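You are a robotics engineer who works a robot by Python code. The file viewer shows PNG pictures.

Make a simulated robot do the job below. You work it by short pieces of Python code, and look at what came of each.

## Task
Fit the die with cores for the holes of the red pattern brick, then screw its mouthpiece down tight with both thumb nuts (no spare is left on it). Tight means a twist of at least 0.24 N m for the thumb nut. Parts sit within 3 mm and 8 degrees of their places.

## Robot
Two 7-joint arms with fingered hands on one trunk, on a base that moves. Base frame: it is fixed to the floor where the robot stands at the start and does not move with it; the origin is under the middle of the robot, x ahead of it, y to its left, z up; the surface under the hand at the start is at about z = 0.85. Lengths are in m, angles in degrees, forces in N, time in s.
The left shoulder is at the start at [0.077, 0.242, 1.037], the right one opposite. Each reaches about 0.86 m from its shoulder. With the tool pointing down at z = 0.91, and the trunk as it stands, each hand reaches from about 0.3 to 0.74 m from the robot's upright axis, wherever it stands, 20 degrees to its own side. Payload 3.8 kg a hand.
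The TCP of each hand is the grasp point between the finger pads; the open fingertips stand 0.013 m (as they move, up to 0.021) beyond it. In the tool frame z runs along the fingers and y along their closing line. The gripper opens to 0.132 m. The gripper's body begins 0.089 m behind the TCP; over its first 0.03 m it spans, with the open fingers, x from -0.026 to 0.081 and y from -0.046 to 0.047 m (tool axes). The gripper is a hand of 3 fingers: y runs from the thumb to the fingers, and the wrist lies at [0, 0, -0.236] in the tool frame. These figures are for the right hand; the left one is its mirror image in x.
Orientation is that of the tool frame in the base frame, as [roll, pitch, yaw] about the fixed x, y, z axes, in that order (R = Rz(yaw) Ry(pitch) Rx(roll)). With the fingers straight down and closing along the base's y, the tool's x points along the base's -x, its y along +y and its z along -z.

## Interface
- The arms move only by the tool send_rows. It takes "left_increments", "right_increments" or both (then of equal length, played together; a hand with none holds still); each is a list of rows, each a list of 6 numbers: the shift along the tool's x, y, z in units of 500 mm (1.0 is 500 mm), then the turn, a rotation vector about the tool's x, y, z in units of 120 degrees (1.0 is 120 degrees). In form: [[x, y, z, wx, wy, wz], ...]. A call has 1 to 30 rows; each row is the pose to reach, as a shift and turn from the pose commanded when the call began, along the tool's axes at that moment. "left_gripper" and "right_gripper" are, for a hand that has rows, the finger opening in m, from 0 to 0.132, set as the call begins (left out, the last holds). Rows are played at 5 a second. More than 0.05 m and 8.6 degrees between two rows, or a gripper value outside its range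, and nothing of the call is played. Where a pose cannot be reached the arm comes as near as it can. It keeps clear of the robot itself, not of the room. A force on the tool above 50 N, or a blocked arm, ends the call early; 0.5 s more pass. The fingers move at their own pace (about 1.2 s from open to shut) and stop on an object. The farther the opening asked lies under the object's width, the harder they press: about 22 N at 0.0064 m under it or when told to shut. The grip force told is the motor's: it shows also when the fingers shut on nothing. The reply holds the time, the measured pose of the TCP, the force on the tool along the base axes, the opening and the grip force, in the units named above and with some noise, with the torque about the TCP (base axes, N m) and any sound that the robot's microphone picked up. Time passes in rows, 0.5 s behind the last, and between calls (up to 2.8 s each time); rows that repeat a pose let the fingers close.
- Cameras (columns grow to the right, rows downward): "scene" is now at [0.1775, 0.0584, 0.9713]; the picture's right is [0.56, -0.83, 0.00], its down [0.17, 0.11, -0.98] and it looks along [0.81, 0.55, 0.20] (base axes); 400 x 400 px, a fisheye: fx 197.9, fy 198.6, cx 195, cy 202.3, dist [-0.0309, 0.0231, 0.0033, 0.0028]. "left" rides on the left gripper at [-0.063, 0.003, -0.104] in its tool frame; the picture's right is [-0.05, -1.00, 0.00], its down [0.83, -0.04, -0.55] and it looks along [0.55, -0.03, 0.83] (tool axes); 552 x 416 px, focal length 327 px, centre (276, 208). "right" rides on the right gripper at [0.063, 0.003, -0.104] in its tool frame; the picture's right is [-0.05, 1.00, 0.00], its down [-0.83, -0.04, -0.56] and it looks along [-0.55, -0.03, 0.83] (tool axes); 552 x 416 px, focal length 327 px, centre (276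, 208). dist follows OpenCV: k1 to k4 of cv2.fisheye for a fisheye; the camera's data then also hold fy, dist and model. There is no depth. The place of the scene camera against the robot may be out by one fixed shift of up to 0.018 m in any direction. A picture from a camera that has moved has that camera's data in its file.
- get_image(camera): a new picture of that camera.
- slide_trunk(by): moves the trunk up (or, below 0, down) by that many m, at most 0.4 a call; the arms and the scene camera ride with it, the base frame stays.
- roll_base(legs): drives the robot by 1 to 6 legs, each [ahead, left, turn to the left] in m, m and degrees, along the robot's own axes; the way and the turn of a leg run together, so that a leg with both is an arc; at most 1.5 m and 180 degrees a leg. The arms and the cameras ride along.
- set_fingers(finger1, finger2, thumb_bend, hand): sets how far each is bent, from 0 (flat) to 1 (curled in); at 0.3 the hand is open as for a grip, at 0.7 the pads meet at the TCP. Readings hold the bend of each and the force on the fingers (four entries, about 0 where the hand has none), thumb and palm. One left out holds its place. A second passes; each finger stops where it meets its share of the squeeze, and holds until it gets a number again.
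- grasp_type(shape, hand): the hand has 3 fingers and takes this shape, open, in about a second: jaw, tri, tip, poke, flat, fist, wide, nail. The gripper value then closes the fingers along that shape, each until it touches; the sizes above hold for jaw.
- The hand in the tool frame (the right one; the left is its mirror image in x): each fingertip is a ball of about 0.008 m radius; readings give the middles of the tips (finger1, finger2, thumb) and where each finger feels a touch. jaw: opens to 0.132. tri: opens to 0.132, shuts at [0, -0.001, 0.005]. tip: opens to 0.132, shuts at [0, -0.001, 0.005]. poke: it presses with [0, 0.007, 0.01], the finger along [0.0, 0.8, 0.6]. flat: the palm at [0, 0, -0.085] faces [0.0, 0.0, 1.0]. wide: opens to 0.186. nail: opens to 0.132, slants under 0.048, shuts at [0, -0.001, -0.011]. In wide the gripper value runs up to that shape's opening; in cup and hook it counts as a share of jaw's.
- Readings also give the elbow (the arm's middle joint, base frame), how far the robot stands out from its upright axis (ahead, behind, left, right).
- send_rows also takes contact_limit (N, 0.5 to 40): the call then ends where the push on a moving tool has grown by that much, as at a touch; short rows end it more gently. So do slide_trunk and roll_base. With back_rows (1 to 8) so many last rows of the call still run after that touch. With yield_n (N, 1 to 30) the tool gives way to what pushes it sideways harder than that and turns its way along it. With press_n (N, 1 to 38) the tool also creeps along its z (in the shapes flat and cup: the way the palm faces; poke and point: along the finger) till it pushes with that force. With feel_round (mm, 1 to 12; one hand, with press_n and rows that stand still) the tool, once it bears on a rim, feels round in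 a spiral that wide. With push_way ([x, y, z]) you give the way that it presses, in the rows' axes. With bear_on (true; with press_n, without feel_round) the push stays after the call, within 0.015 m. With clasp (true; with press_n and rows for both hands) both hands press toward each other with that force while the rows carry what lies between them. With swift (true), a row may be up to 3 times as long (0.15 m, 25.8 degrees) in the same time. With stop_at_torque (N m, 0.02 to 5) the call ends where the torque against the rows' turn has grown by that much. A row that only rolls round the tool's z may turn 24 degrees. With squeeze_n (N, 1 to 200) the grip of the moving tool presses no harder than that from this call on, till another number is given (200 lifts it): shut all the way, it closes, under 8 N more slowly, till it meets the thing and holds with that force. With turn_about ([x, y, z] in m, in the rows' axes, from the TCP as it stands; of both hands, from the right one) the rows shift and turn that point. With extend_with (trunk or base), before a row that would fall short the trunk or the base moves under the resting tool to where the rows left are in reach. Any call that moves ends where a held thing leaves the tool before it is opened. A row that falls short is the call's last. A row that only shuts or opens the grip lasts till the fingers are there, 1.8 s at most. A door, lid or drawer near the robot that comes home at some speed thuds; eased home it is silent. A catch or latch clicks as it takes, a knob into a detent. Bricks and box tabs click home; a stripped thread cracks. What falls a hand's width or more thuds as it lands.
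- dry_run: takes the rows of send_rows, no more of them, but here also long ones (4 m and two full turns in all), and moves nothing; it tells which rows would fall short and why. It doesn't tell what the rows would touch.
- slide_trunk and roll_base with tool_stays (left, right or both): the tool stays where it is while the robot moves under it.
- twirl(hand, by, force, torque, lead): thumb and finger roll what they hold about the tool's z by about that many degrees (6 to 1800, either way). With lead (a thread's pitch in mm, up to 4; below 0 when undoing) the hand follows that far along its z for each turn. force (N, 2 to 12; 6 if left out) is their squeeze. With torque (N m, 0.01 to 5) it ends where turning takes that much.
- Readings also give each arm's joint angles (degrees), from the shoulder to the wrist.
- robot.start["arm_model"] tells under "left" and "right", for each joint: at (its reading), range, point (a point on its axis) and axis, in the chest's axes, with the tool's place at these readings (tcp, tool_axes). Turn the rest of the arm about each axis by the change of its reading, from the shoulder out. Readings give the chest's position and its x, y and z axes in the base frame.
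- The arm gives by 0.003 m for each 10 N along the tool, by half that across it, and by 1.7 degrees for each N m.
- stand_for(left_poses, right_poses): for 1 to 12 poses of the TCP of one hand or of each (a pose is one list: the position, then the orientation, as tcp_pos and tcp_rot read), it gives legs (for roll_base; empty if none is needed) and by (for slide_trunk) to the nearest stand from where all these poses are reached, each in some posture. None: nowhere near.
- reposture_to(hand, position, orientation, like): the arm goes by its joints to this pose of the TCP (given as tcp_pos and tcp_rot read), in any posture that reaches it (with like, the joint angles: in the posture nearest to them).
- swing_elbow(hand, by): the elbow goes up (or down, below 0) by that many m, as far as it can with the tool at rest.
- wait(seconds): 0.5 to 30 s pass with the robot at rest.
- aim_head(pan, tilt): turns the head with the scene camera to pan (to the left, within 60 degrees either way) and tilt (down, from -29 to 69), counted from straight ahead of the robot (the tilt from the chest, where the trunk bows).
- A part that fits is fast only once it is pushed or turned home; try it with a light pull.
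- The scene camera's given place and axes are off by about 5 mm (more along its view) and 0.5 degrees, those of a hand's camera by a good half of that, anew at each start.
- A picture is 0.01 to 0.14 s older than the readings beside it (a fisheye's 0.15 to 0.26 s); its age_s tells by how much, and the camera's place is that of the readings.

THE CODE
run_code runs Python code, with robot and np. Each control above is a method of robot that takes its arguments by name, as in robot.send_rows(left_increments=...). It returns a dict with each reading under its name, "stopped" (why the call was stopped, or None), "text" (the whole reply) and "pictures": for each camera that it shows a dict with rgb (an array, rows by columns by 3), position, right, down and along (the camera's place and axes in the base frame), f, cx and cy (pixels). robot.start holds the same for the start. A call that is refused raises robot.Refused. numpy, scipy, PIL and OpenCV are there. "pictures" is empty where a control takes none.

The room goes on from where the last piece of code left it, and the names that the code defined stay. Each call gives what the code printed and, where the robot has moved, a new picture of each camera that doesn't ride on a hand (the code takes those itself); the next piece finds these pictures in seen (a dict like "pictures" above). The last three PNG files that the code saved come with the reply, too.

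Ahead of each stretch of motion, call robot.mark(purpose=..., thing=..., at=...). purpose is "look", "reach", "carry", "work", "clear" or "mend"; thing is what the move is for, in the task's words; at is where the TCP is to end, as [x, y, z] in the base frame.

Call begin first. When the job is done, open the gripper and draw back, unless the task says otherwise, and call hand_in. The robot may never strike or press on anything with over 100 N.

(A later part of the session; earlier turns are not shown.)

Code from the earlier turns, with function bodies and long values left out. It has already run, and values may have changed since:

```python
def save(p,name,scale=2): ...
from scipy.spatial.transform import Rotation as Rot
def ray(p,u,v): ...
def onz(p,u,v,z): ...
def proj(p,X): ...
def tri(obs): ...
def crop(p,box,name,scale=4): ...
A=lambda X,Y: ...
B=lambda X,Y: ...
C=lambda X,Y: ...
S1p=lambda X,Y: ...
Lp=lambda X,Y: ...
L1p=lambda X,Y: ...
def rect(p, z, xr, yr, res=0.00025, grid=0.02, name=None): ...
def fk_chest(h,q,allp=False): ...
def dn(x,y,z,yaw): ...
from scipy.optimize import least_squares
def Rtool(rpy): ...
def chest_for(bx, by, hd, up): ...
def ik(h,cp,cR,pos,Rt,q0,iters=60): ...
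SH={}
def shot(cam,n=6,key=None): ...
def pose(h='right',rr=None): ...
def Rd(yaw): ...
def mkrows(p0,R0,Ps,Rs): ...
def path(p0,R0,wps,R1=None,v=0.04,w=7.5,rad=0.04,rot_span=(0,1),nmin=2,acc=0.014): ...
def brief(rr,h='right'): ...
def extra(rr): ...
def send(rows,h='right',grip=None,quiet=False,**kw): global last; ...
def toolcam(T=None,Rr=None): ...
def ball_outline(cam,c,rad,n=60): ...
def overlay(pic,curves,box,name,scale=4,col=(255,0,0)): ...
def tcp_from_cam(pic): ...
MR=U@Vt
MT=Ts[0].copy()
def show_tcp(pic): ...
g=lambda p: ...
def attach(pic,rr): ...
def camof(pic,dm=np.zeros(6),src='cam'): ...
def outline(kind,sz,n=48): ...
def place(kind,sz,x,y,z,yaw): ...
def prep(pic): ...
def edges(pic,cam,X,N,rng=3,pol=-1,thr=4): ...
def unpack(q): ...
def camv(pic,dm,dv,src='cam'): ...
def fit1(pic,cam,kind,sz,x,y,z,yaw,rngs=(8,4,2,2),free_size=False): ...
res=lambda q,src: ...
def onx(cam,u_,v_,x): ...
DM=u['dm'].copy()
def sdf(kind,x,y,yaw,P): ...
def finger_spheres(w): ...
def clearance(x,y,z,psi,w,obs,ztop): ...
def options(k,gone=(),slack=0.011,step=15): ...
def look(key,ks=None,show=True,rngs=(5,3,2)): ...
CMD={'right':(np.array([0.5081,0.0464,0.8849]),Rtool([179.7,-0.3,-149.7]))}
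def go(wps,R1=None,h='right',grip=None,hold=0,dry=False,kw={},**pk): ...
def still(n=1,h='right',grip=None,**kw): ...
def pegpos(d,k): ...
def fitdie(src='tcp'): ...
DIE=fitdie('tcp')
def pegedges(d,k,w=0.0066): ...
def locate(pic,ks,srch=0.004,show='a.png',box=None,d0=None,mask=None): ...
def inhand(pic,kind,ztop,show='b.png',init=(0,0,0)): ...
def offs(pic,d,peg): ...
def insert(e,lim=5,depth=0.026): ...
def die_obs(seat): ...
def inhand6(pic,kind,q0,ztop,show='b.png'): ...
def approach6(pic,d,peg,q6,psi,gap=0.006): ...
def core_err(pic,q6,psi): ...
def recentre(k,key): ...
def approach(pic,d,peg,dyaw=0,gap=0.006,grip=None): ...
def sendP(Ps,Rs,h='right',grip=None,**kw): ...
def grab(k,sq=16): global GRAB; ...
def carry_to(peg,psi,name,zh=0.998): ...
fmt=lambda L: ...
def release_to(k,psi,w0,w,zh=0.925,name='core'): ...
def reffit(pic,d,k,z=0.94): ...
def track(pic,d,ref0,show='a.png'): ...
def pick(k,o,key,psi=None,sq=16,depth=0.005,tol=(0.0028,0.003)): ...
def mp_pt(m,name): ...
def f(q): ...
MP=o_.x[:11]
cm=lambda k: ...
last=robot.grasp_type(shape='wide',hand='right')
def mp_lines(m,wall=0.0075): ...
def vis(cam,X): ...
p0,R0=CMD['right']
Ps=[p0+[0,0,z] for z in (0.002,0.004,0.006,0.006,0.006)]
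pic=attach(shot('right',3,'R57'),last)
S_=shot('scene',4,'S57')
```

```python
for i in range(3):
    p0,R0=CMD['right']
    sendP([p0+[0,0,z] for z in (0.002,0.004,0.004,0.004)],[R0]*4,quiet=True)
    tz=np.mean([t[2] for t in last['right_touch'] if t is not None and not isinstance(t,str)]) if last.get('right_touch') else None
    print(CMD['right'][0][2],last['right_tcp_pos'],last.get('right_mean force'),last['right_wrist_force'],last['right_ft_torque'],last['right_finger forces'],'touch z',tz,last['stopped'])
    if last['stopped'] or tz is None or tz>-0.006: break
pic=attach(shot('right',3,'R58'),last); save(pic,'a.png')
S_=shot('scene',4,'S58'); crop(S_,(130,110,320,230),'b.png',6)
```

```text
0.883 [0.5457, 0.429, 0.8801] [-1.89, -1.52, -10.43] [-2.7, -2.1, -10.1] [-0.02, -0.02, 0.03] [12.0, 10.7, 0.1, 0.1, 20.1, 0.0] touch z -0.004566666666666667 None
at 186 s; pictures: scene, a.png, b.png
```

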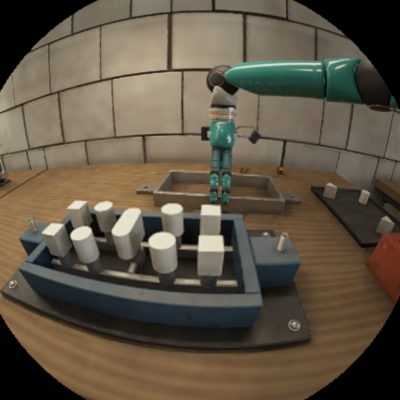

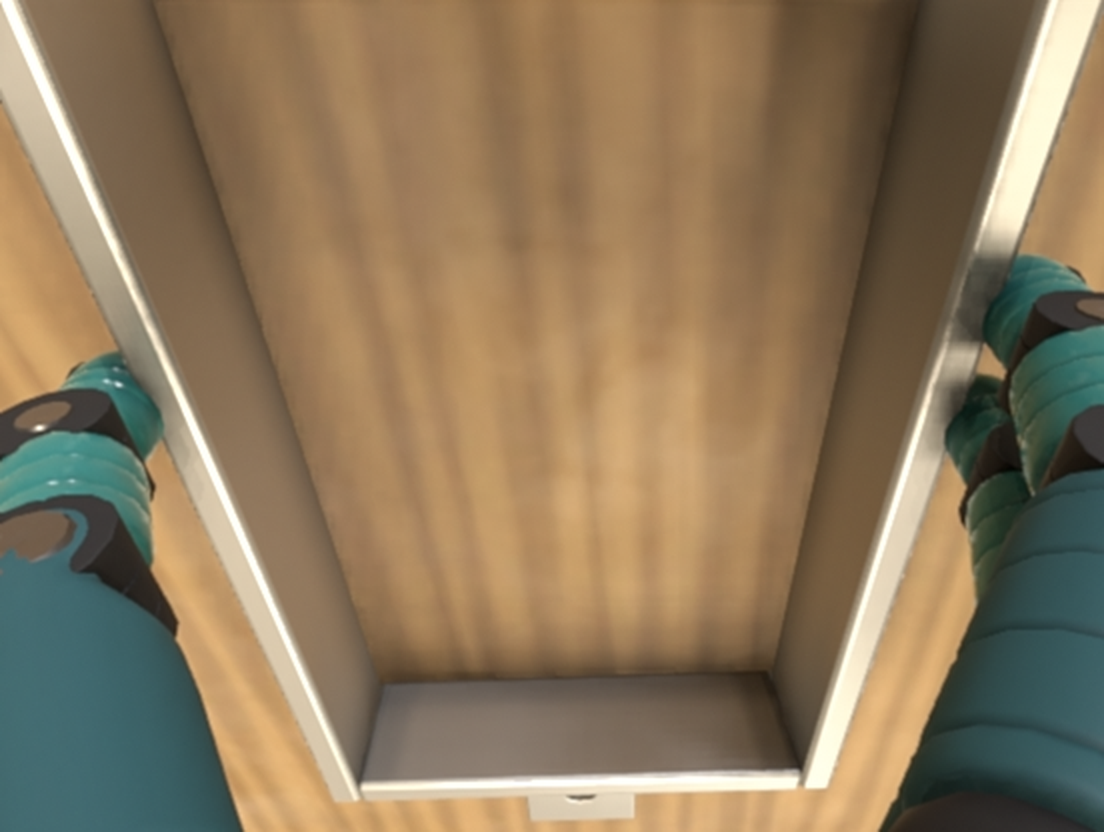

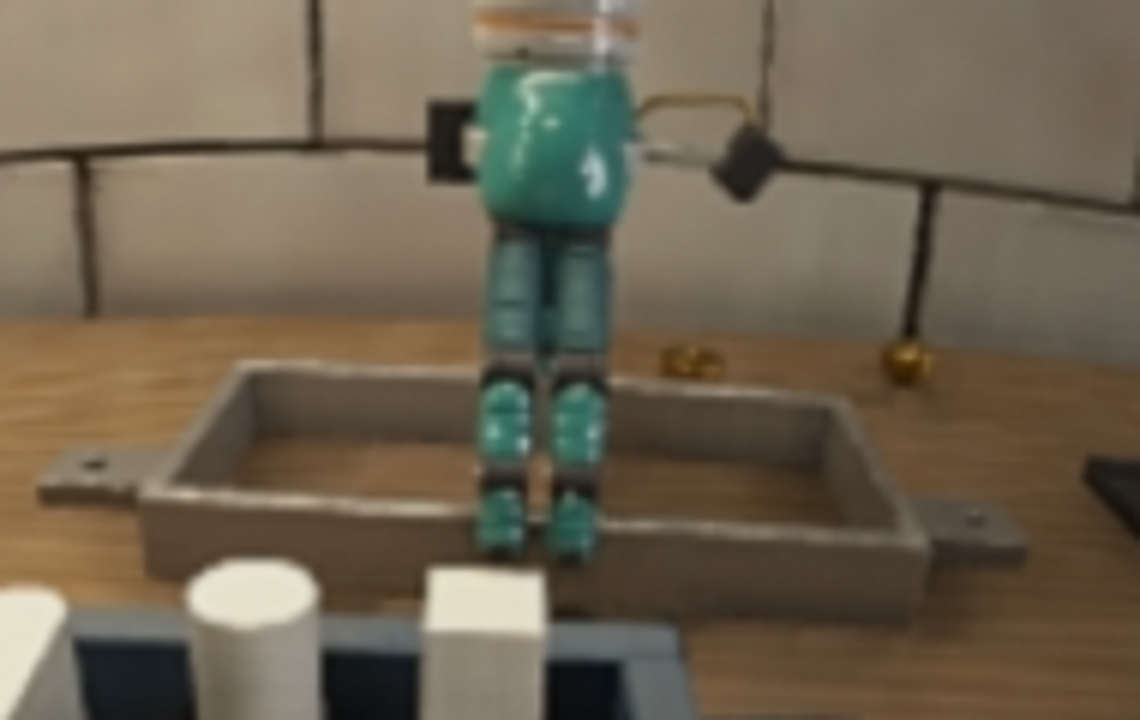

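```python
def endw(cx,cy,yaw,sg,r=0.136): return np.array([cx-sg*r*np.sin(np.radians(yaw)),cy+sg*r*np.cos(np.radians(yaw))])
TB=np.radians(23.45); b2w=lambda bx,by:(bx*np.cos(TB)-by*np.sin(TB),bx*np.sin(TB)+by*np.cos(TB)); w2b=lambda x,y:(x*np.cos(TB)+y*np.sin(TB),-x*np.sin(TB)+y*np.cos(TB))
T2={}
for nm,(cx,cy,yaw,z) in dict(pick=(MP[0],MP[1],MP[2],0.876),lift=(MP[0],MP[1],MP[2],0.99),over=(DIE[0],DIE[1],DIE[2],1.0),put=(DIE[0],DIE[1],DIE[2],0.934)).items():
    T2[nm]=dict(right=dn(*endw(cx,cy,yaw,-1),z,yaw+180),left=dn(*endw(cx,cy,yaw,1),z,yaw))
for bx,by,hd in [(0.105,0.19,20),(0.11,0.21,20),(0.10,0.2,16),(0.12,0.22,22)]:
    x,y=b2w(bx,by); cp,cR=chest_for(x,y,hd,1.0); print((bx,by,hd),x,y)
    for nm in T2:
        s=''
        for h,q0 in (('right',[60,40,-30,80,90,-90,0]),('left',[-60,40,30,80,90,-90,0])):
            t=T2[nm][h]; best=None
            for sg in (1,-1):
              for s5 in (1,-1):
                qq=np.array(q0,float); qq[0]=60 if h=='right' else 60*sg; qq[4]*=s5; qq[5]*=s5
                q,e,m=ik(h,cp,cR,t[:3],Rtool(t[3:]),qq)
                if s5==1 and (best is None or e-m.min()*1e-5<best[1]-best[2].min()*1e-5): best=(q,e,m)
            s+=' %s %s e%.3f m%d |'%(h,np.round(best[0]),best[1],best[2].min())
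        print('  ',nm,s)
print(robot.stand_for(left_poses=[list(map(float,T2[n]['left'])) for n in T2],right_poses=[list(map(float,T2[n]['right'])) for n in T2])['text'])
```

```text
(0.105, 0.19, 20) 0.020717568484090287 0.21609206916522183
   pick  right [ 84.  35. -70.  66.  83. -86. -42.] e0.000 m29 | left [ 82.  40. -68.  68.  82. -86. -47.] e0.000 m28 |
   lift  right [ 96.  40. -72.  68.  93. -93. -41.] e0.000 m22 | left [ 94.  44. -70.  70.  92. -93. -46.] e0.000 m21 |
   over  right [106.  41. -78. 120. 101. -83.   7.] e0.000 m24 | left [-29. 134.  41. 132. 115. -62. -30.] e0.000 m11 |
   put  right [100.  38. -83. 120.  91. -80.   9.] e0.000 m24 | left [ 67.  86. -58. 140.  89. -83. -16.] e0.000 m4 |
(0.11, 0.21, 20) 0.017345634354725525 0.23642996630890967
   pick  right [ 83.  39. -70.  69.  83. -85. -42.] e0.000 m29 | left [ 83.  38. -68.  68.  82. -86. -44.] e0.000 m28 |
   lift  right [ 95.  43. -72.  71.  93. -92. -42.] e0.000 m22 | left [ 95.  42. -71.  70.  92. -93. -44.] e0.000 m21 |
   over  right [106.  45. -78. 123. 101. -83.   7.] e0.000 m20 | left [-31. 137.  45. 133. 116. -61. -26.] e0.000 m10 |
   put  right [ 99.  42. -83. 123.  91. -80.   8.] e0.000 m20 | left [ 71.  82. -63. 141.  89. -83. -11.] e0.000 m3 |
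(0.1, 0.2, 16) 0.012151043674226744 0.2232764030022587
   pick  right [ 86.  29. -69.  58.  81. -86. -48.] e0.000 m28 | left [ 80.  44. -68.  71.  83. -86. -44.] e0.000 m29 |
   lift  right [ 97.  33. -70.  60.  91. -94. -47.] e0.000 m21 | left [ 93.  49. -70.  73.  93. -93. -43.] e0.000 m22 |
   over  right [107.  39. -78. 117. 101. -83.   2.] e0.000 m27 | left [-25. 131.  37. 135. 114. -63. -26.] e0.000 m9 |
   put  right [100.  36. -82. 117.  92. -80.   4.] e0.000 m26 | left [ 61.  88. -54. 142.  89. -83. -13.] e0.000 m2 |
(0.12, 0.22, 22) 0.022540225035224293 0.24958352961556066
   pick  right [ 82.  45. -71.  76.  84. -84. -39.] e0.000 m30 | left [ 84.  35. -69.  67.  82. -86. -44.] e0.000 m28 |
   lift  right [ 94.  49. -73.  78.  95. -91. -39.] e0.000 m23 | left [ 96.  39. -71.  69.  92. -93. -43.] e0.000 m22 |
   over  right [105.  49. -77. 128. 101. -83.   9.] e0.000 m16 | left [-34. 140.  49. 133. 116. -60. -24.] e0.000 m7 |
   put  right [ 98.  45. -83. 128.  90. -79.  11.] e0.000 m15 | left [ 76.  79. -67. 141.  88. -83.  -9.] e0.000 m2 |
legs: [[0.075, -0.15, 0.0], [0.0, 0.0, -30.0]]
by: 0.0
at 186 s; pictures: scene
```

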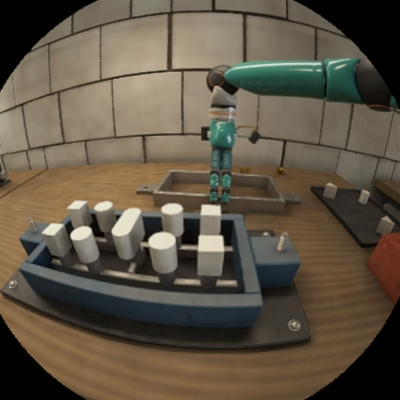

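```python
def ikb(h,cp,cR,t,Rt=None):
    return ik(h,cp,cR,t[:3],Rtool(t[3:]) if Rt is None else Rt,[80,45,-65,90,90,-88,0])
for bx,by,hd in [(0.07,0.18,23),(0.06,0.17,23),(0.075,0.17,25),(0.06,0.19,22)]:
    x,y=b2w(bx,by); cp,cR=chest_for(x,y,hd,1.0); print((bx,by,hd),x,y)
    for nm in T2:
        print('  ',nm,' | '.join('%s %s e%.3f m%d'%((h,)+(lambda b:(np.round(b[0]),b[1],b[2].min()))(ikb(h,cp,cR,T2[nm][h]))) for h in ('right','left')))
TN=dict(A=dn(0.812,0.296,0.865,215),B=dn(0.729,0.403,0.865,220),sR=dn(*pegpos(DIE,'stR')[:2],0.93,250),sRh=dn(*pegpos(DIE,'stR')[:2],0.98,250),sL=dn(*pegpos(DIE,'stL')[:2],0.93,270),sLh=dn(*pegpos(DIE,'stL')[:2],0.98,270))
out=[]
for bx in (0.08,0.1,0.12,0.14):
  for by in (0.06,0.1,0.14,0.18,0.22):
    for hd in (55,65,75,85):
        x,y=b2w(bx,by); cp,cR=chest_for(x,y,hd,1.0)
        rs=[ik('right',cp,cR,t[:3],Rtool(t[3:]),[80,45,-65,90,90,-88,0],iters=30) for t in TN.values()]
        out.append((max(r_[1] for r_ in rs),-min(r_[2].min() for r_ in rs),bx,by,hd,[round(r_[0][3]) for r_ in rs]))
for o_ in sorted(out,key=lambda t:(round(t[0],3),t[1]))[:14]: print(np.round(o_[:5],3),o_[5])
```

```text
(0.07, 0.18, 23) -0.007412214680345683 0.1929897900758806
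   pick right [ 85.  33. -68.  56.  82. -86. -47.] e0.000 m29 | left [ 85.  29. -65.  47.  80. -87. -60.] e0.000 m28
   lift right [ 96.  38. -70.  58.  91. -94. -46.] e0.000 m21 | left [ 96.  34. -68.  50.  88. -95. -58.] e0.000 m20
   over right [105.  42. -78. 114. 101. -84.   3.] e0.000 m29 | left [ 86.  85. -67. 129. 101. -86. -25.] e0.000 m14
   put right [ 99.  39. -82. 115.  92. -80.   5.] e0.000 m29 | left [ 77.  82. -70. 130.  91. -81. -23.] e0.000 m14
(0.06, 0.17, 23) -0.012606805360844485 0.1798362267692296
   pick right [ 85.  29. -67.  50.  80. -87. -49.] e0.000 m28 | left [ 85.  27. -64.  42.  78. -87. -63.] e0.000 m27
   lift right [ 96.  34. -69.  53.  89. -94. -48.] e0.000 m20 | left [ 96.  32. -66.  45.  86. -95. -62.] e0.000 m19
   over right [105.  40. -78. 111. 101. -84.   2.] e0.000 m30 | left [ 86.  85. -67. 127. 101. -86. -28.] e0.000 m16
   put right [ 99.  38. -82. 111.  92. -81.   3.] e0.000 m32 | left [ 77.  82. -69. 128.  91. -81. -26.] e0.000 m16
(0.075, 0.17, 25) 0.0011543101295178326 0.18580545623884379
   pick right [ 84.  36. -69.  61.  83. -85. -43.] e0.000 m29 | left [ 86.  27. -65.  46.  79. -87. -61.] e0.000 m28
   lift right [ 95.  41. -71.  63.  92. -93. -42.] e0.000 m22 | left [ 96.  32. -67.  49.  88. -95. -59.] e0.000 m20
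   over right [105.  43. -78. 116. 101. -84.   6.] e0.000 m28 | left [ 87.  84. -68. 129. 101. -86. -27.] e0.000 m15
   put right [ 99.  40. -82. 116.  92. -80.   8.] e0.000 m28 | left [ 78.  81. -70. 129.  91. -81. -26.] e0.000 m14
(0.06, 0.19, 22) -0.02056577798699668 0.19818438075637937
   pick right [ 85.  30. -66.  50.  80. -87. -51.] e0.000 m28 | left [ 86.  27. -64.  42.  78. -87. -61.] e0.000 m27
   lift right [ 96.  35. -68.  52.  89. -95. -50.] e0.000 m20 | left [ 96.  32. -66.  45.  86. -95. -60.] e0.000 m19
   over right [105.  43. -78. 113. 101. -84.   0.] e0.000 m30 | left [ 87.  84. -68. 128. 101. -86. -24.] e0.000 m15
   put right [ 98.  40. -82. 113.  92. -81.   2.] e0.000 m31 | left [ 78.  80. -70. 129.  91. -81. -22.] e0.000 m15
[ 0.    -4.251  0.12   0.06  55.   ] [40, 42, 138, 138, 11, 13]
[ 0.    -4.194  0.14   0.06  55.   ] [52, 53, 140, 140, 24, 25]
[ 0.    -2.726  0.08   0.06  65.   ] [35, 41, 141, 141, 43, 44]
[ 0.    -2.172  0.1    0.1   55.   ] [25, 37, 142, 142, 48, 49]
[ 0.    -0.364  0.1    0.06  65.   ] [48, 53, 144, 144, 46, 47]
[ 0.004 -0.     0.12   0.1   55.   ] [43, 49, 144, 144, 51, 51]
[ 0.007 -3.14   0.1    0.06  55.   ] [18, 23, 135, 135, 5, 6]
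[ 0.019 -0.     0.08   0.14  55.   ] [21, 27, 144, 144, 64, 64]
[ 0.019 -0.     0.12   0.06  65.   ] [58, 61, 144, 144, 49, 49]
[ 0.02 -4.92  0.08  0.1  55.  ] [19, 12, 139, 139, 45, 45]
[ 0.023 -0.     0.08   0.06  55.   ] [19, 3, 133, 133, 2, 2]
[ 0.029 -0.     0.14   0.1   55.   ] [54, 59, 144, 144, 54, 54]
[ 0.037 -0.     0.08   0.1   65.   ] [36, 48, 144, 144, 63, 63]
[ 0.039 -0.     0.1    0.14  55.   ] [26, 44, 144, 144, 66, 66]
at 186 s; pictures: none, as the robot has not moved
```

```python
p0,R0=CMD['right']
robot.mark(purpose="mend",thing="mouthpiece (let go, to take it with both hands)",at=[float(p0[0]),float(p0[1]),1.0])
still(1,grip=0.17,quiet=True)
go([[p0[0],p0[1],1.0]],v=0.035)
last=robot.grasp_type(shape='jaw',hand='right')
def roll_to(x,y,hd,**kw):
    global last
    cx,cy,ch=last['robot x, y, heading']; th=np.radians(hd-ch); c,s=np.cos(np.radians(ch)),np.sin(np.radians(ch))
    D=np.array([c*(x-cx)+s*(y-cy),-s*(x-cx)+c*(y-cy)])
    V=np.eye(2) if abs(th)<1e-6 else np.array([[np.sin(th),-(1-np.cos(th))],[1-np.cos(th),np.sin(th)]])/th
    v=np.linalg.solve(V,D); last=robot.roll_base(legs=[[float(v[0]),float(v[1]),float(hd-ch)]],**kw)
    print(last['robot x, y, heading'],last['stopped'],extra(last))
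    for h in ('left','right'): CMD[h]=pose(h); print(brief(last,h))
robot.mark(purpose="reach",thing="mouthpiece (stand for both hands)",at=[float(x) for x in T2['pick']['right'][:3]])
roll_to(*b2w(0.072,0.178),23.0)
last=robot.aim_head(pan=14,tilt=28)
S_=shot('scene',4,'S59'); save(S_,'b.png',3)
L59=shot('left',2,'L59'); save(L59,'a.png')
```

```text
tcp_pos [0.5468, 0.4281, 1.0012] | tcp_rot [179.9, 0.1, -70.7] | wrist_force [-0.1, 0.2, 0.8] | ft_torque [0.01, 0.01, -0.01] | width 0.1705 | grasp_force 0.1 | finger forces [0.0, 0.0, 0.1, 0.0, 0.0, 0.0] | joint angles [86.4, 54.1, -61.2, 68.7, 87.8, -97.5, -114.2] | t=190.2 stopped=None
right joints allow a turn about the tool's z of: [280.0, -50.0]
[-0.0027, 0.184, 22.4] None []
tcp_pos [0.1852, 0.585, 1.3406] | tcp_rot [-180.0, 0.1, -157.4] | wrist_force [-0.4, -0.3, 0.3] | ft_torque [-0.03, -0.03, 0.02] | width 0.132 | grasp_force 0.0 | finger forces [0.0, 0.1, 0.0, 0.0, 0.0, 0.0] | joint angles [-2.8, 146.6, 41.4, 79.3, 145.4, -111.1, 117.4] | t=193.1 stopped=None
tcp_pos [0.6295, 0.1582, 1.0016] | tcp_rot [179.9, 0.1, -100.6] | wrist_force [0.6, 0.1, -0.2] | ft_torque [0.02, 0.0, 0.01] | width 0.1314 | grasp_force 0.0 | finger forces [0.1, 0.0, 0.0, 0.1, 0.1, 0.0] | joint angles [86.3, 54.1, -61.2, 68.7, 87.8, -97.5, -114.2] | t=193.1 stopped=None
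at 195 s; pictures: scene, b.png, a.png
```

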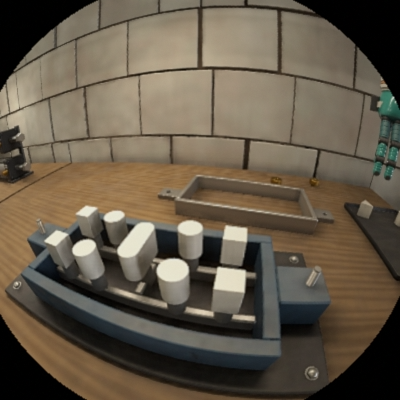

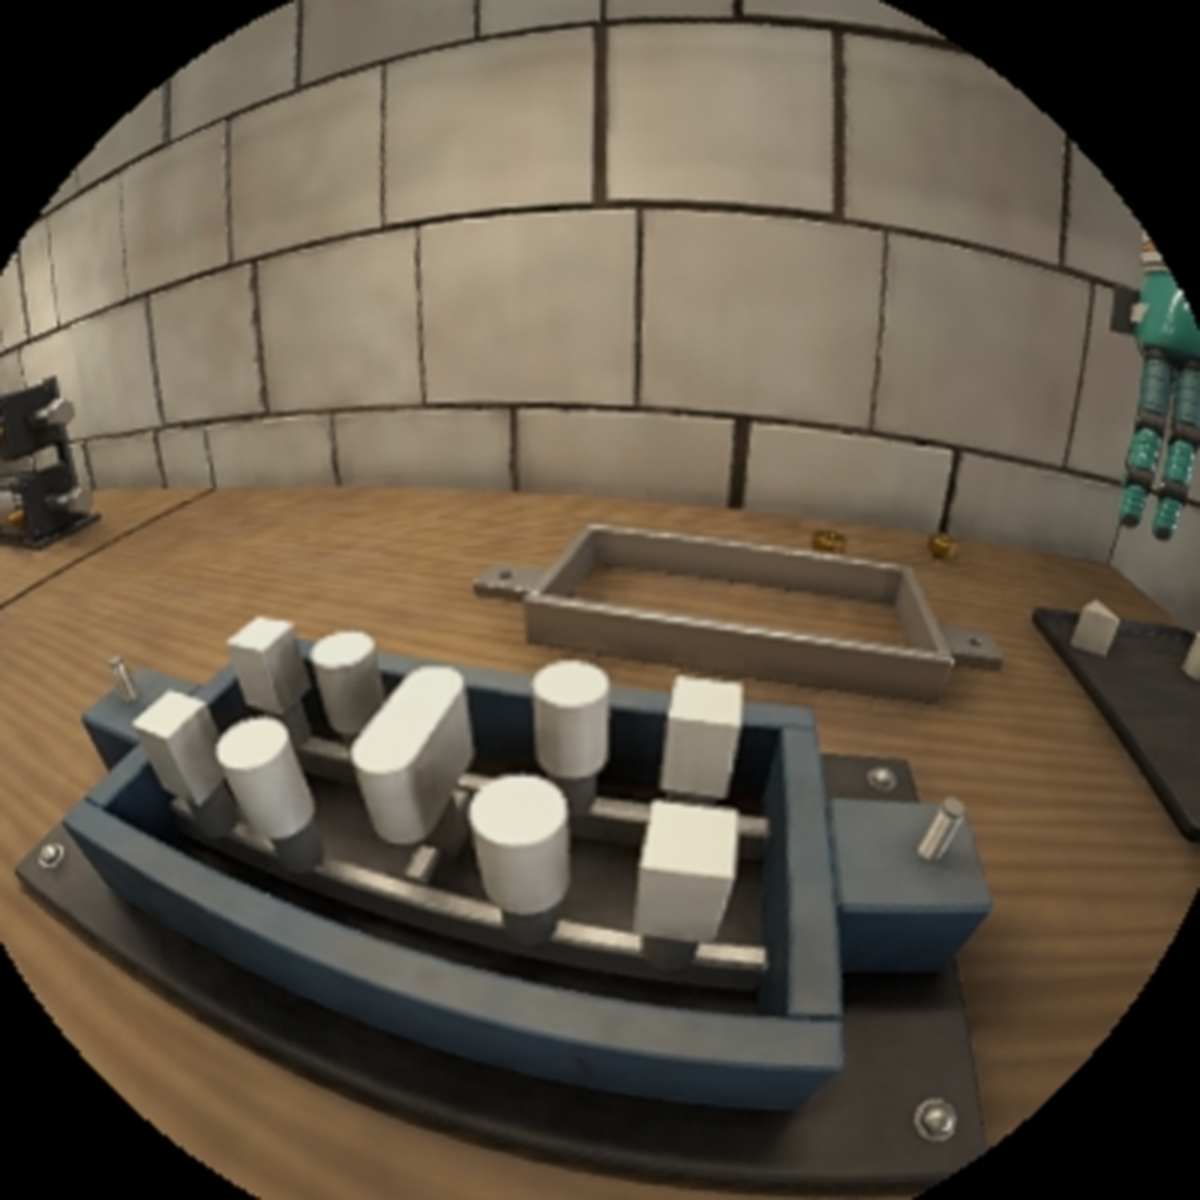

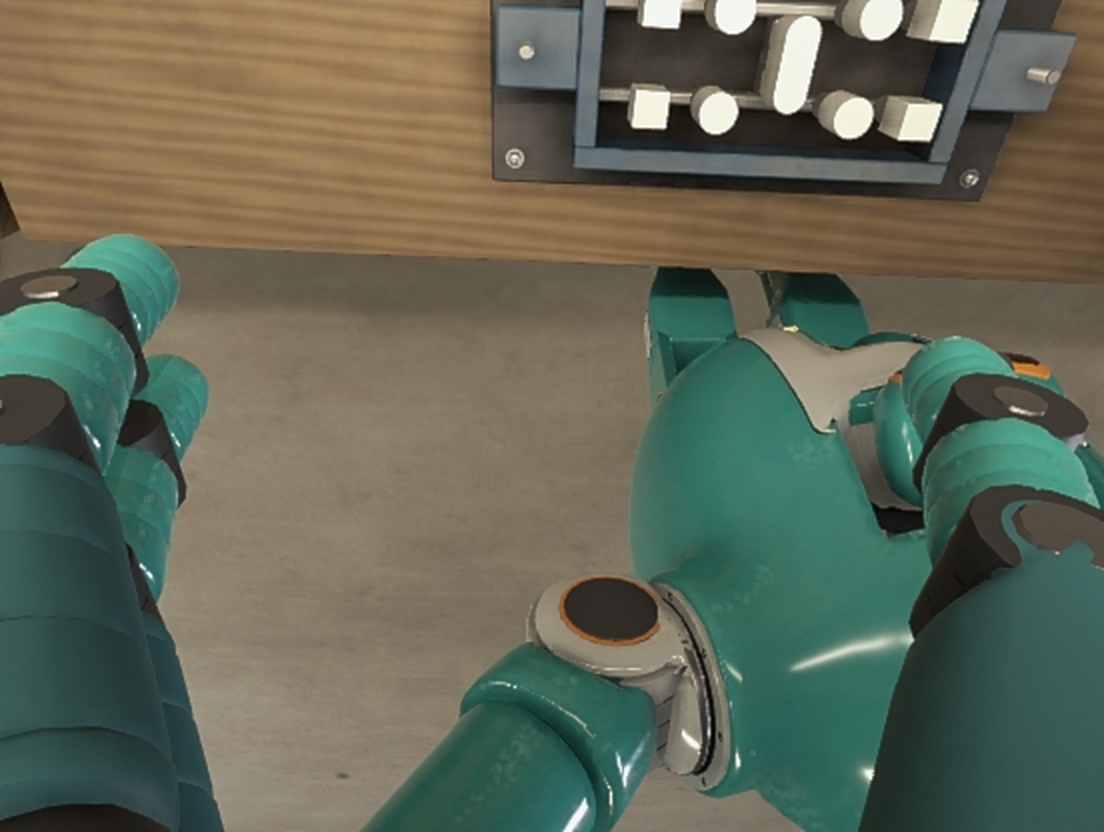

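```python
def rows_unwrapped(p0,R0,Ps,Rs):
    rows=[]; prev=np.zeros(3)
    for p,R in zip(Ps,Rs):
        rv=Rot.from_matrix(R0.T@R).as_rotvec(); n=np.linalg.norm(rv)
        if n>1e-6:
            alt=rv*(1-2*np.pi/n)
            if np.linalg.norm(alt-prev)<np.linalg.norm(rv-prev): rv=alt
        prev=rv; rows.append(list(map(float,np.r_[R0.T@(p-p0)/0.5,np.degrees(rv)/120])))
    return rows
def send2(PL,RL,PR,RR,grip=None,dry=False,**kw):
    global last
    n=max(len(PL),len(PR)); pad=lambda A:list(A)+[A[-1]]*(n-len(A))
    PL,RL,PR,RR=map(pad,(PL,RL,PR,RR))
    a=dict(left_increments=rows_unwrapped(*CMD['left'],PL,RL),right_increments=rows_unwrapped(*CMD['right'],PR,RR))
    if dry: print(n,robot.dry_run(**a)['text']); return
    if grip is not None: a.update(left_gripper=grip,right_gripper=grip)
    last=robot.send_rows(**a,**kw)
    for h,Ps,Rs in (('left',PL,RL),('right',PR,RR)):
        print(h[0].upper(),brief(last,h),last.get(h+'_mean force'))
        if last['stopped']:
            p=pose(h)[0]; A=np.vstack([CMD[h][0],Ps]); best=None
            for i in range(len(Ps)):
                dv=A[i+1]-A[i]; t=np.clip((p-A[i])@dv/max(dv@dv,1e-12),0,1); c=A[i]+t*dv
                if best is None or np.linalg.norm(c-p)<best[0]: best=(np.linalg.norm(c-p),c,Rs[i])
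            CMD[h]=(best[1],best[2])
        else: CMD[h]=(np.array(Ps[-1]),Rs[-1])
    print([l for l in extra(last) if 'joints allow' not in l]); return last
tl=np.array(T2['pick']['left'][:3]); tr=np.array(T2['pick']['right'][:3])
pL,RL0=CMD['left']
PL,_=path(pL,RL0,[[tl[0],tl[1],1.02],[tl[0],tl[1],0.925]],None,v=0.03,rad=0.08)
n=27; PL=np.stack([np.interp(np.linspace(0,len(PL),n+1)[1:],np.arange(len(PL)+1),np.r_[pL[i],PL[:,i]]) for i in range(3)],1)
f=np.clip(np.arange(1,n+1)/24.5,0,1); f=0.75*f+0.25*(3*f*f-2*f**3); y0=Rot.from_matrix(RL0).as_euler('xyz',degrees=True)[2]%360
RL=[Rd(y0+(MP[2]-y0)*x) for x in f]
PR,RR=path(*CMD['right'],[[tr[0],tr[1],0.99],[tr[0],tr[1],0.925]],Rd(MP[2]+180),v=0.018,rad=0.04,rot_span=(0,0.8),acc=0.005)
k=n-len(PR); PR=[CMD['right'][0]]*k+list(PR); RR=[CMD['right'][1]]*k+list(RR)
print(np.abs(np.diff(f)).max()*(y0-MP[2]),np.linalg.norm(np.diff(PL,axis=0),axis=1).max(),k)
send2(PL,RL,PR,RR,dry=True)
```

```text
8.414421380423228 0.02193765927331929 13
27 left hand would fall short: row 9, 10, 11, 12, 13, 14, 15, 16, 17, 18, 19, 20, 21, 22, 23, 24, 25, 26, 27 (row 9: joint 2 at its end (1 is at the shoulder); short by 0.023 m and 8.0 degrees; another posture of the arm reaches the last pose; with extend_with the robot looks for a place from which the rows are in reach)
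left fingertips at the last pose, as now bent (base frame): [[0.514, 0.482, 0.921], [0.537, 0.49, 0.921], [0.476, 0.627, 0.921]]
right fingertips at the last pose, as now bent (base frame): [[0.556, 0.366, 0.919], [0.578, 0.375, 0.919], [0.616, 0.23, 0.92]]
at 195 s; pictures: scene
```

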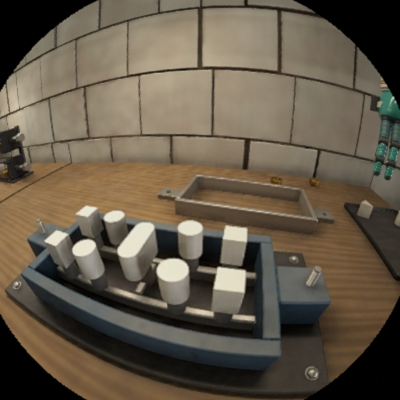

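```python
cp=np.array(last['chest position']); cR=np.array(last['chest axes']).T
tgt=np.array([tl[0],tl[1],0.975])
qT,e,m=ik('left',cp,cR,tgt,Rd(MP[2]),[90,35,-66,50,86,-92,-58]); print(qT,e,m)
q0=np.array(last['left_joint angles'])
for s in np.linspace(0,1,11):
    p,Rr,pts,_=fk_chest('left',q0+(qT-q0)*s,True); p=cp+cR@p; W=cp+pts@cR.T
    print('%.1f tcp'%s,np.round(w2b(*p[:2]),3),round(p[2],3),'tilt',round(np.degrees(np.arccos(-(cR@Rr)[2,2]))),'wrist',np.round(w2b(*W[5,:2]),3),round(W[5,2],3),'elbow',np.round(w2b(*W[3,:2]),3),round(W[3,2],3))
```

```text
[ 93.0802  34.8295 -67.7791  51.4345  87.1986 -93.2919 -57.8555] 6.256298567893248e-16 [ 76.9198  57.8295  79.2209  49.4345  76.8014  21.7081 114.1445]
code71:8: RuntimeWarning: invalid value encountered in arccos
  print('%.1f tcp'%s,np.round(w2b(*p[:2]),3),round(p[2],3),'tilt',round(np.degrees(np.arccos(-(cR@Rr)[2,2]))),'wrist',np.round(w2b(*W[5,:2]),3),round(W[5,2],3),'elbow',np.round(w2b(*W[3,:2]),3),round(W[3,2],3))
Traceback (most recent call last):
  File "code71", line 8, in <module>
    print('%.1f tcp'%s,np.round(w2b(*p[:2]),3),round(p[2],3),'tilt',round(np.degrees(np.arccos(-(cR@Rr)[2,2]))),'wrist',np.round(w2b(*W[5,:2]),3),round(W[5,2],3),'elbow',np.round(w2b(*W[3,:2]),3),round(W[3,2],3))
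                                                                    ~~~~~^^^^^^^^^^^^^^^^^^^^^^^^^^^^^^^^^^^^^^
ValueError: cannot convert float NaN to integer
at 195 s; pictures: none, as the robot has not moved
```

```python
for s in np.linspace(0,1,11):
    p,Rr,pts,_=fk_chest('left',q0+(qT-q0)*s,True); p=cp+cR@p; W=cp+pts@cR.T
    print('%.1f tcp'%s,np.round(w2b(*p[:2]),3),round(p[2],3),'tilt',round(np.degrees(np.arccos(np.clip(-(cR@Rr)[2,2],-1,1)))),'wrist',np.round(w2b(*W[5,:2]),3),round(W[5,2],3),'elbow',np.round(w2b(*W[3,:2]),3),round(W[3,2],3))
# other straight-row paths
def lpath(wps,n=27,nrot=24.5):
    P,_=path(pL,RL0,wps,None,v=0.03,rad=0.08)
    P=np.stack([np.interp(np.linspace(0,len(P),n+1)[1:],np.arange(len(P)+1),np.r_[pL[i],P[:,i]]) for i in range(3)],1)
    return P
for wps in ([[pL[0]+0.1,pL[1]+0.03,1.05],[tl[0],tl[1],1.0],[tl[0],tl[1],0.925]],[[0.36,0.62,1.27],[tl[0],tl[1],1.05],[tl[0],tl[1],0.925]],[[0.33,0.5,1.2],[tl[0],tl[1],1.02],[tl[0],tl[1],0.925]]):
    P=lpath(wps); print(robot.dry_run(left_increments=rows_unwrapped(pL,RL0,P,RL))['text'][:330])
```

```text
0.0 tcp [0.402 0.462] 1.341 tilt 0 wrist [0.402 0.463] 1.578 elbow [0.157 0.575] 1.448
0.1 tcp [0.409 0.555] 1.345 tilt 11 wrist [0.376 0.584] 1.578 elbow [0.129 0.629] 1.415
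0.2 tcp [0.417 0.635] 1.317 tilt 19 wrist [0.363 0.69 ] 1.54 elbow [0.118 0.674] 1.368
0.3 tcp [0.436 0.689] 1.26 tilt 25 wrist [0.371 0.768] 1.473 elbow [0.126 0.706] 1.314
0.4 tcp [0.468 0.708] 1.188 tilt 30 wrist [0.407 0.808] 1.393 elbow [0.154 0.722] 1.259
0.5 tcp [0.513 0.69 ] 1.114 tilt 32 wrist [0.465 0.806] 1.315 elbow [0.198 0.719] 1.211
0.6 tcp [0.561 0.638] 1.05 tilt 32 wrist [0.535 0.76 ] 1.251 elbow [0.252 0.698] 1.176
0.7 tcp [0.605 0.562] 1.004 tilt 29 wrist [0.603 0.677] 1.211 elbow [0.309 0.659] 1.158
0.8 tcp [0.639 0.476] 0.976 tilt 23 wrist [0.656 0.566] 1.194 elbow [0.361 0.604] 1.157
0.9 tcp [0.664 0.39 ] 0.967 tilt 13 wrist [0.683 0.44 ] 1.197 elbow [0.402 0.538] 1.171
1.0 tcp [0.682 0.311] 0.975 tilt 0 wrist [0.682 0.311] 1.211 elbow [0.425 0.463] 1.196
left hand would fall short: row 16, 17, 18, 19, 20, 21, 22, 23, 24, 25, 26, 27 (row 16: joint 1, 2 at its end (1 is at the shoulder); short by 0.013 m and 4.0 degrees; another posture of the arm reaches the last pose; with extend_with the robot looks for a place from which the rows are in reach)
left fingertips at the last pose,
left hand would fall short: row 5, 6, 7, 8, 9, 10, 11, 12, 13, 14, 15, 16, 17, 18, 19, 20, 21, 22, 23, 24, 25, 26, 27 (row 5: joint 2, 6 at its end (1 is at the shoulder); short by 0.013 m and 4.0 degrees; another posture of the arm reaches the last pose; with extend_with the robot looks for a place from which the rows are in re
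left hand would fall short: row 7, 8, 9, 10, 11, 12, 13, 14, 15, 16, 17, 18, 19, 20, 21, 22, 23, 24, 25, 26, 27 (row 7: joint 2 at its end (1 is at the shoulder); short by 0.011 m and 4.0 degrees; another posture of the arm reaches the last pose; with extend_with the robot looks for a place from which the rows are in reach)
left
at 195 s; pictures: scene
```

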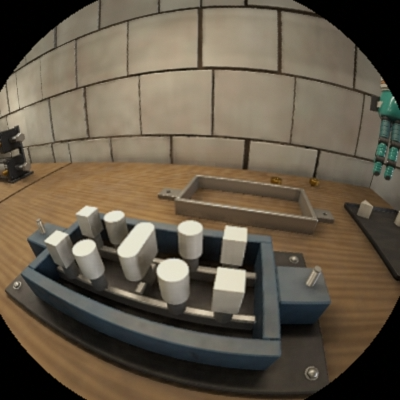

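```python
robot.mark(purpose="reach",thing="mouthpiece (left end)",at=[float(x) for x in tl])
last=robot.reposture_to(hand='left',position=[float(tl[0]),float(tl[1]),0.985],orientation=[180,0,float(MP[2])],like=[float(x) for x in qT])
print(brief(last,'left'),extra(last))
CMD['left']=(np.array([tl[0],tl[1],0.985]),Rd(MP[2]))
robot.mark(purpose="reach",thing="mouthpiece (both ends)",at=[float(x) for x in tr])
PR,RR=path(*CMD['right'],[[tr[0],tr[1],0.985],[tr[0],tr[1],0.92]],Rd(MP[2]+180),v=0.03,rad=0.04,rot_span=(0,0.8),acc=0.008)
PL,RL=path(*CMD['left'],[[tl[0],tl[1],0.92]],None,v=0.014,acc=0.005); k=max(len(PR)-len(PL),0); PL=[CMD['left'][0]]*k+list(PL); RL=[CMD['left'][1]]*k+list(RL)
send2(PL,RL,PR,RR,grip=0.036)
R60=attach(shot('right',3,'R60'),last); L60=shot('left',3,'L60'); L60['tp'],L60['tR']=pose('left'); tipsL=np.array(last['left_fingertips']); print(tipsL)
# left camera mount from the readings
Ml=[]
for pic_,rot in ((SH['L0'],[180,0,-179.9]),(SH['L1'],[180,0,180]),(L59,[-180,0.1,-157.4]),(L60,last['left_tcp_rot'])): Ml.append(Rtool(rot).T@np.stack([pic_['right'],pic_['down'],pic_['along']],1))
U,_,Vt=np.linalg.svd(np.mean(Ml,0)); MRL=U@Vt; MTL=np.array([-0.063,0.003,-0.104]); print(MRL.T, L60['tR'].T@(L60['position']-L60['tp']))
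DML=np.zeros(6)
def camL(pic,dm=None):
    dm=DML if dm is None else dm
    Rm=np.stack([pic['right'],pic['down'],pic['along']],1)@MRL.T; Rc=Rm@Rot.from_rotvec(dm[3:]).as_matrix()@MRL
    return dict(position=pic['tp']+Rm@(MTL+dm[:3]),right=Rc[:,0],down=Rc[:,1],along=Rc[:,2],f=327.2,cx=276.,cy=208.,rgb=pic['rgb'])
cam=camof(R60,DM,'tcp'); overlay(R60,[proj(cam,vis(cam,X)) for X in mp_lines(MP) if len(vis(cam,X))],(0,0,552,416),'a.png',2)
cam=camL(L60); overlay(L60,[proj(cam,vis(cam,X)) for X in mp_lines(MP) if len(vis(cam,X))]+[ball_outline(toolcam(MTL,MRL),c,0.008) for c in tipsL],(0,0,552,416),'b.png',2)
```

```text
tcp_pos [0.5023, 0.5558, 0.9842] | tcp_rot [179.8, 0.1, 19.1] | wrist_force [-0.4, 0.8, -0.2] | ft_torque [-0.04, 0.02, -0.01] | width 0.132 | grasp_force 0.0 | finger forces [0.0, 0.1, 0.0, 0.1, 0.1, 0.1] | joint angles [94.6, 35.6, -69.2, 51.9, 89.2, -93.4, -57.7] | t=199.5 stopped=None []
L tcp_pos [0.5025, 0.5563, 0.92] | tcp_rot [179.9, 0.1, 19.1] | wrist_force [0.6, 0.0, -0.8] | ft_torque [0.0, 0.0, -0.02] | width 0.0359 | grasp_force 0.1 | finger forces [0.0, 0.0, 0.1, 0.0, 0.0, 0.0] | joint angles [88.9, 33.5, -69.9, 51.3, 86.1, -87.9, -58.0] | t=202.5 stopped=None None
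R tcp_pos [0.5912, 0.302, 0.92] | tcp_rot [179.9, 0.0, -160.8] | wrist_force [0.7, 0.1, -0.3] | ft_torque [-0.04, 0.01, 0.03] | width 0.0365 | grasp_force 0.0 | finger forces [0.0, 0.0, 0.1, 0.0, 0.0, 0.0] | joint angles [86.5, 32.2, -64.3, 56.6, 80.9, -91.0, -46.0] | t=202.5 stopped=None None
[]
[[-0.0121  0.025   0.0049]
 [ 0.0118  0.0258  0.005 ]
 [ 0.001  -0.0263  0.0041]]
[[-0.0524 -0.9986 -0.0001]
 [ 0.83   -0.0435 -0.5561]
 [ 0.5553 -0.0292  0.8311]] [-0.0643  0.0051 -0.1039]
at 203 s; pictures: scene, a.png, b.png
```

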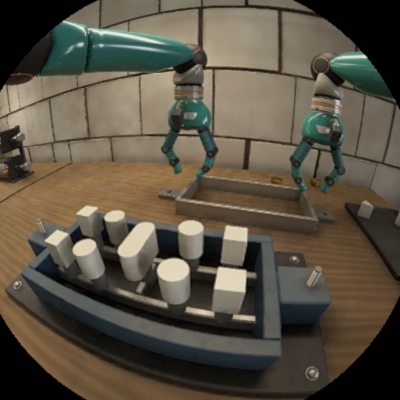

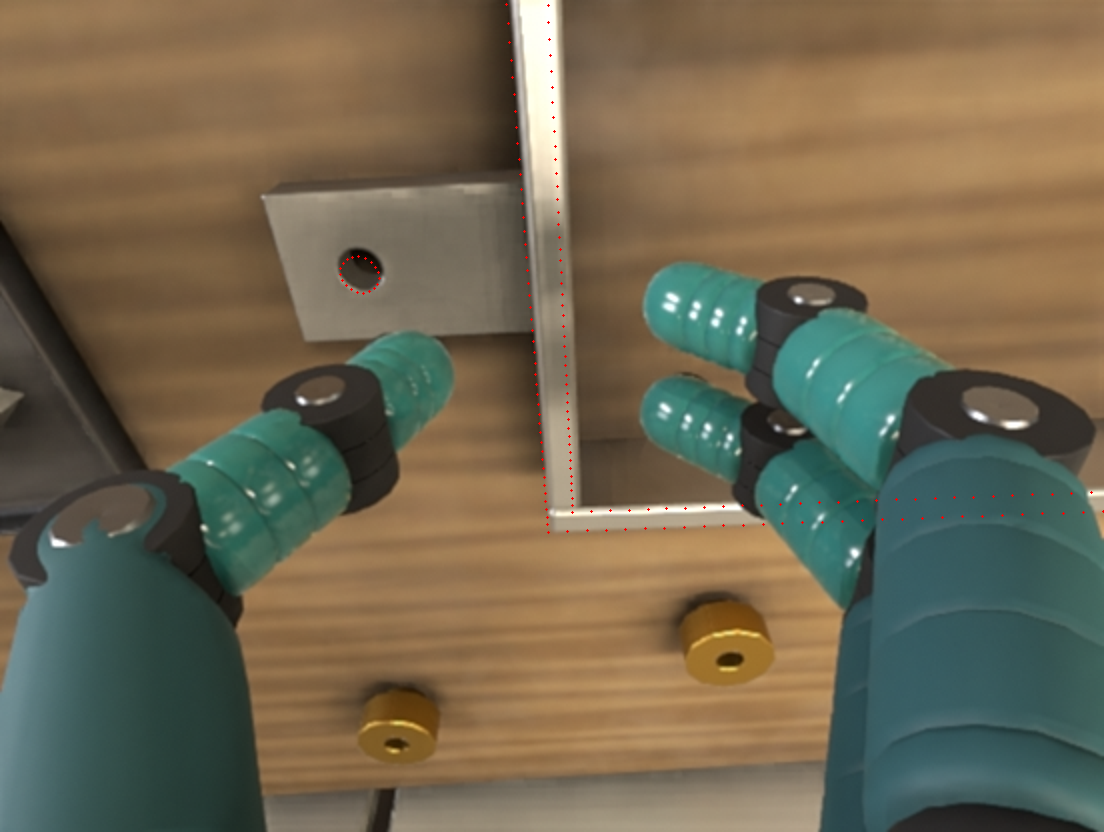

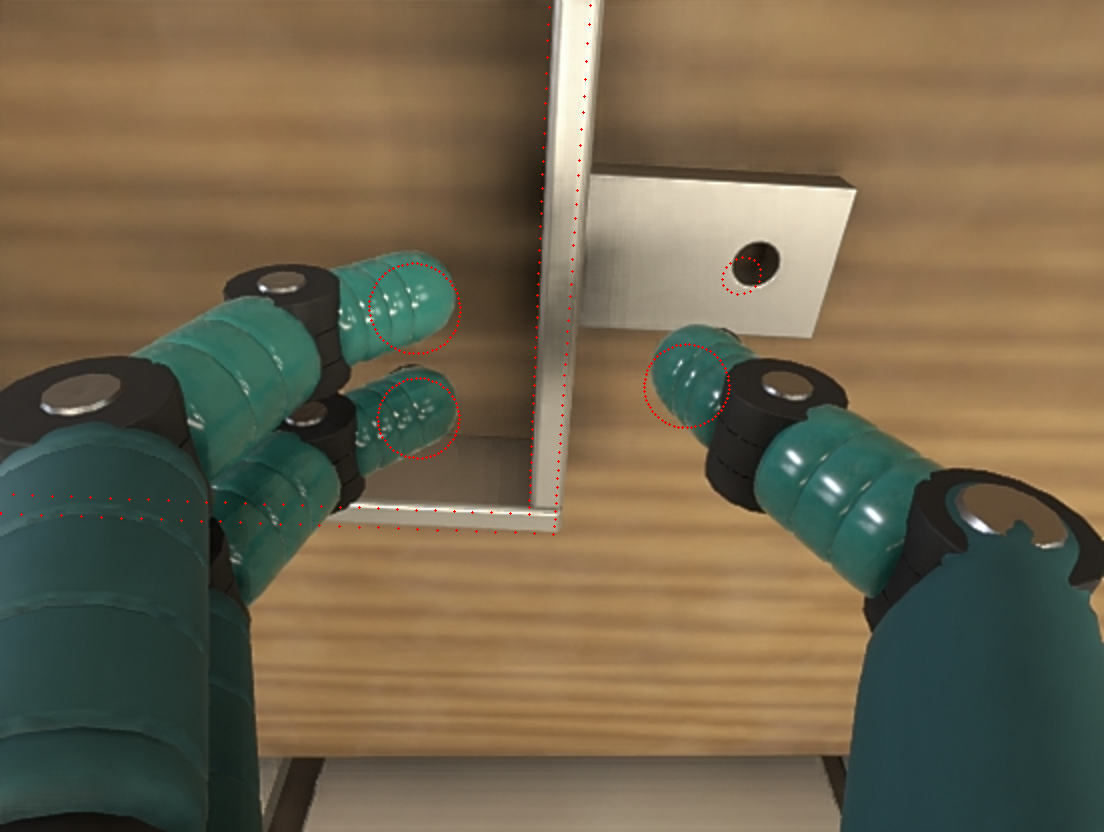

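```python
TCr=toolcam(MT+DM[:3],Rot.from_rotvec(DM[3:]).as_matrix()@MR)
pr=[((812,294),0.0215),((787,424),-0.0025),((319,390),0.0105),((1001,406),0.023),((97,515),0.012)]
pl=np.array([(282,282),(308,413),(788,386),(80,395),(1015,508)])/2
X3=np.array([onx(TCr,a/2,b/2,x) for (a,b),x in pr])*[-1,1,1]
def fL(q): return np.r_[(proj(toolcam(MTL+q[:3],Rot.from_rotvec(q[3:]).as_matrix()@MRL),X3)-pl).ravel()/2.0,q[:3]/0.003,q[3:]/np.radians(0.3)]
DML=least_squares(fL,np.zeros(6)).x; print('DML',DML)
TCl=toolcam(MTL+DML[:3],Rot.from_rotvec(DML[3:]).as_matrix()@MRL)
zt=0.8612
hR=onz(camof(R60,DM,'tcp'),361/2,270/2,zt); hL=onz(camL(L60),756/2,264/2,zt); print(hR,mp_pt(MP,'hcR'),hL,mp_pt(MP,'hcL'),np.linalg.norm(hL-hR))
ax=np.array([-np.sin(np.radians(MP[2])),np.cos(np.radians(MP[2])),0])
wR=hR+ax*0.0492; wL=hL-ax*0.0492
tR=np.r_[wR[:2],0.876]+Rd(MP[2]+180)@[0,0.0008,0]-0.6*(pose('right')[0]-CMD['right'][0]); tL=np.r_[wL[:2],0.876]+Rd(MP[2])@[0,0.0008,0]-0.6*(pose('left')[0]-CMD['left'][0]); print(tR,tL)
PR,RR=path(*CMD['right'],[tR+[0,0,0.025],tR],None,v=0.012,rad=0.01); PL,RL=path(*CMD['left'],[tL+[0,0,0.025],tL],None,v=0.012,rad=0.01)
send2(PL,RL,PR,RR,contact_limit=5)
R61=attach(shot('right',2,'R61'),last); L61=shot('left',2,'L61'); L61['tp'],L61['tR']=pose('left'); save(R61,'a.png'); save(L61,'b.png')
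```

```text
DML [ 0.0025 -0.0008  0.0012 -0.0004  0.0013 -0.0013]
[0.606  0.2538 0.8612] [0.6076 0.2537 0.8611] [0.4829 0.6058 0.8612] [0.4853 0.6031 0.8611] 0.37288162857396834
[0.5896 0.2998 0.876 ] [0.4989 0.5589 0.876 ]
L tcp_pos [0.4995, 0.561, 0.8775] | tcp_rot [179.9, 0.1, 19.1] | wrist_force [0.5, 0.9, 0.6] | ft_torque [-0.04, -0.01, 0.0] | width 0.0359 | grasp_force 0.0 | finger forces [0.1, 0.0, 0.1, 0.0, 0.0, 0.0] | joint angles [85.3, 31.9, -70.3, 49.2, 84.1, -84.3, -59.5] | t=204.8 stopped=None None
R tcp_pos [0.5895, 0.2985, 0.8765] | tcp_rot [179.8, 0.0, -160.8] | wrist_force [0.2, -0.2, 0.3] | ft_torque [-0.03, 0.03, 0.0] | width 0.0365 | grasp_force 0.0 | finger forces [0.0, 0.0, 0.0, 0.1, 0.4, 0.0] | joint angles [82.9, 30.5, -65.1, 55.2, 78.6, -87.3, -46.8] | t=204.8 stopped=None None
[]
at 205 s; pictures: scene, a.png, b.png
```

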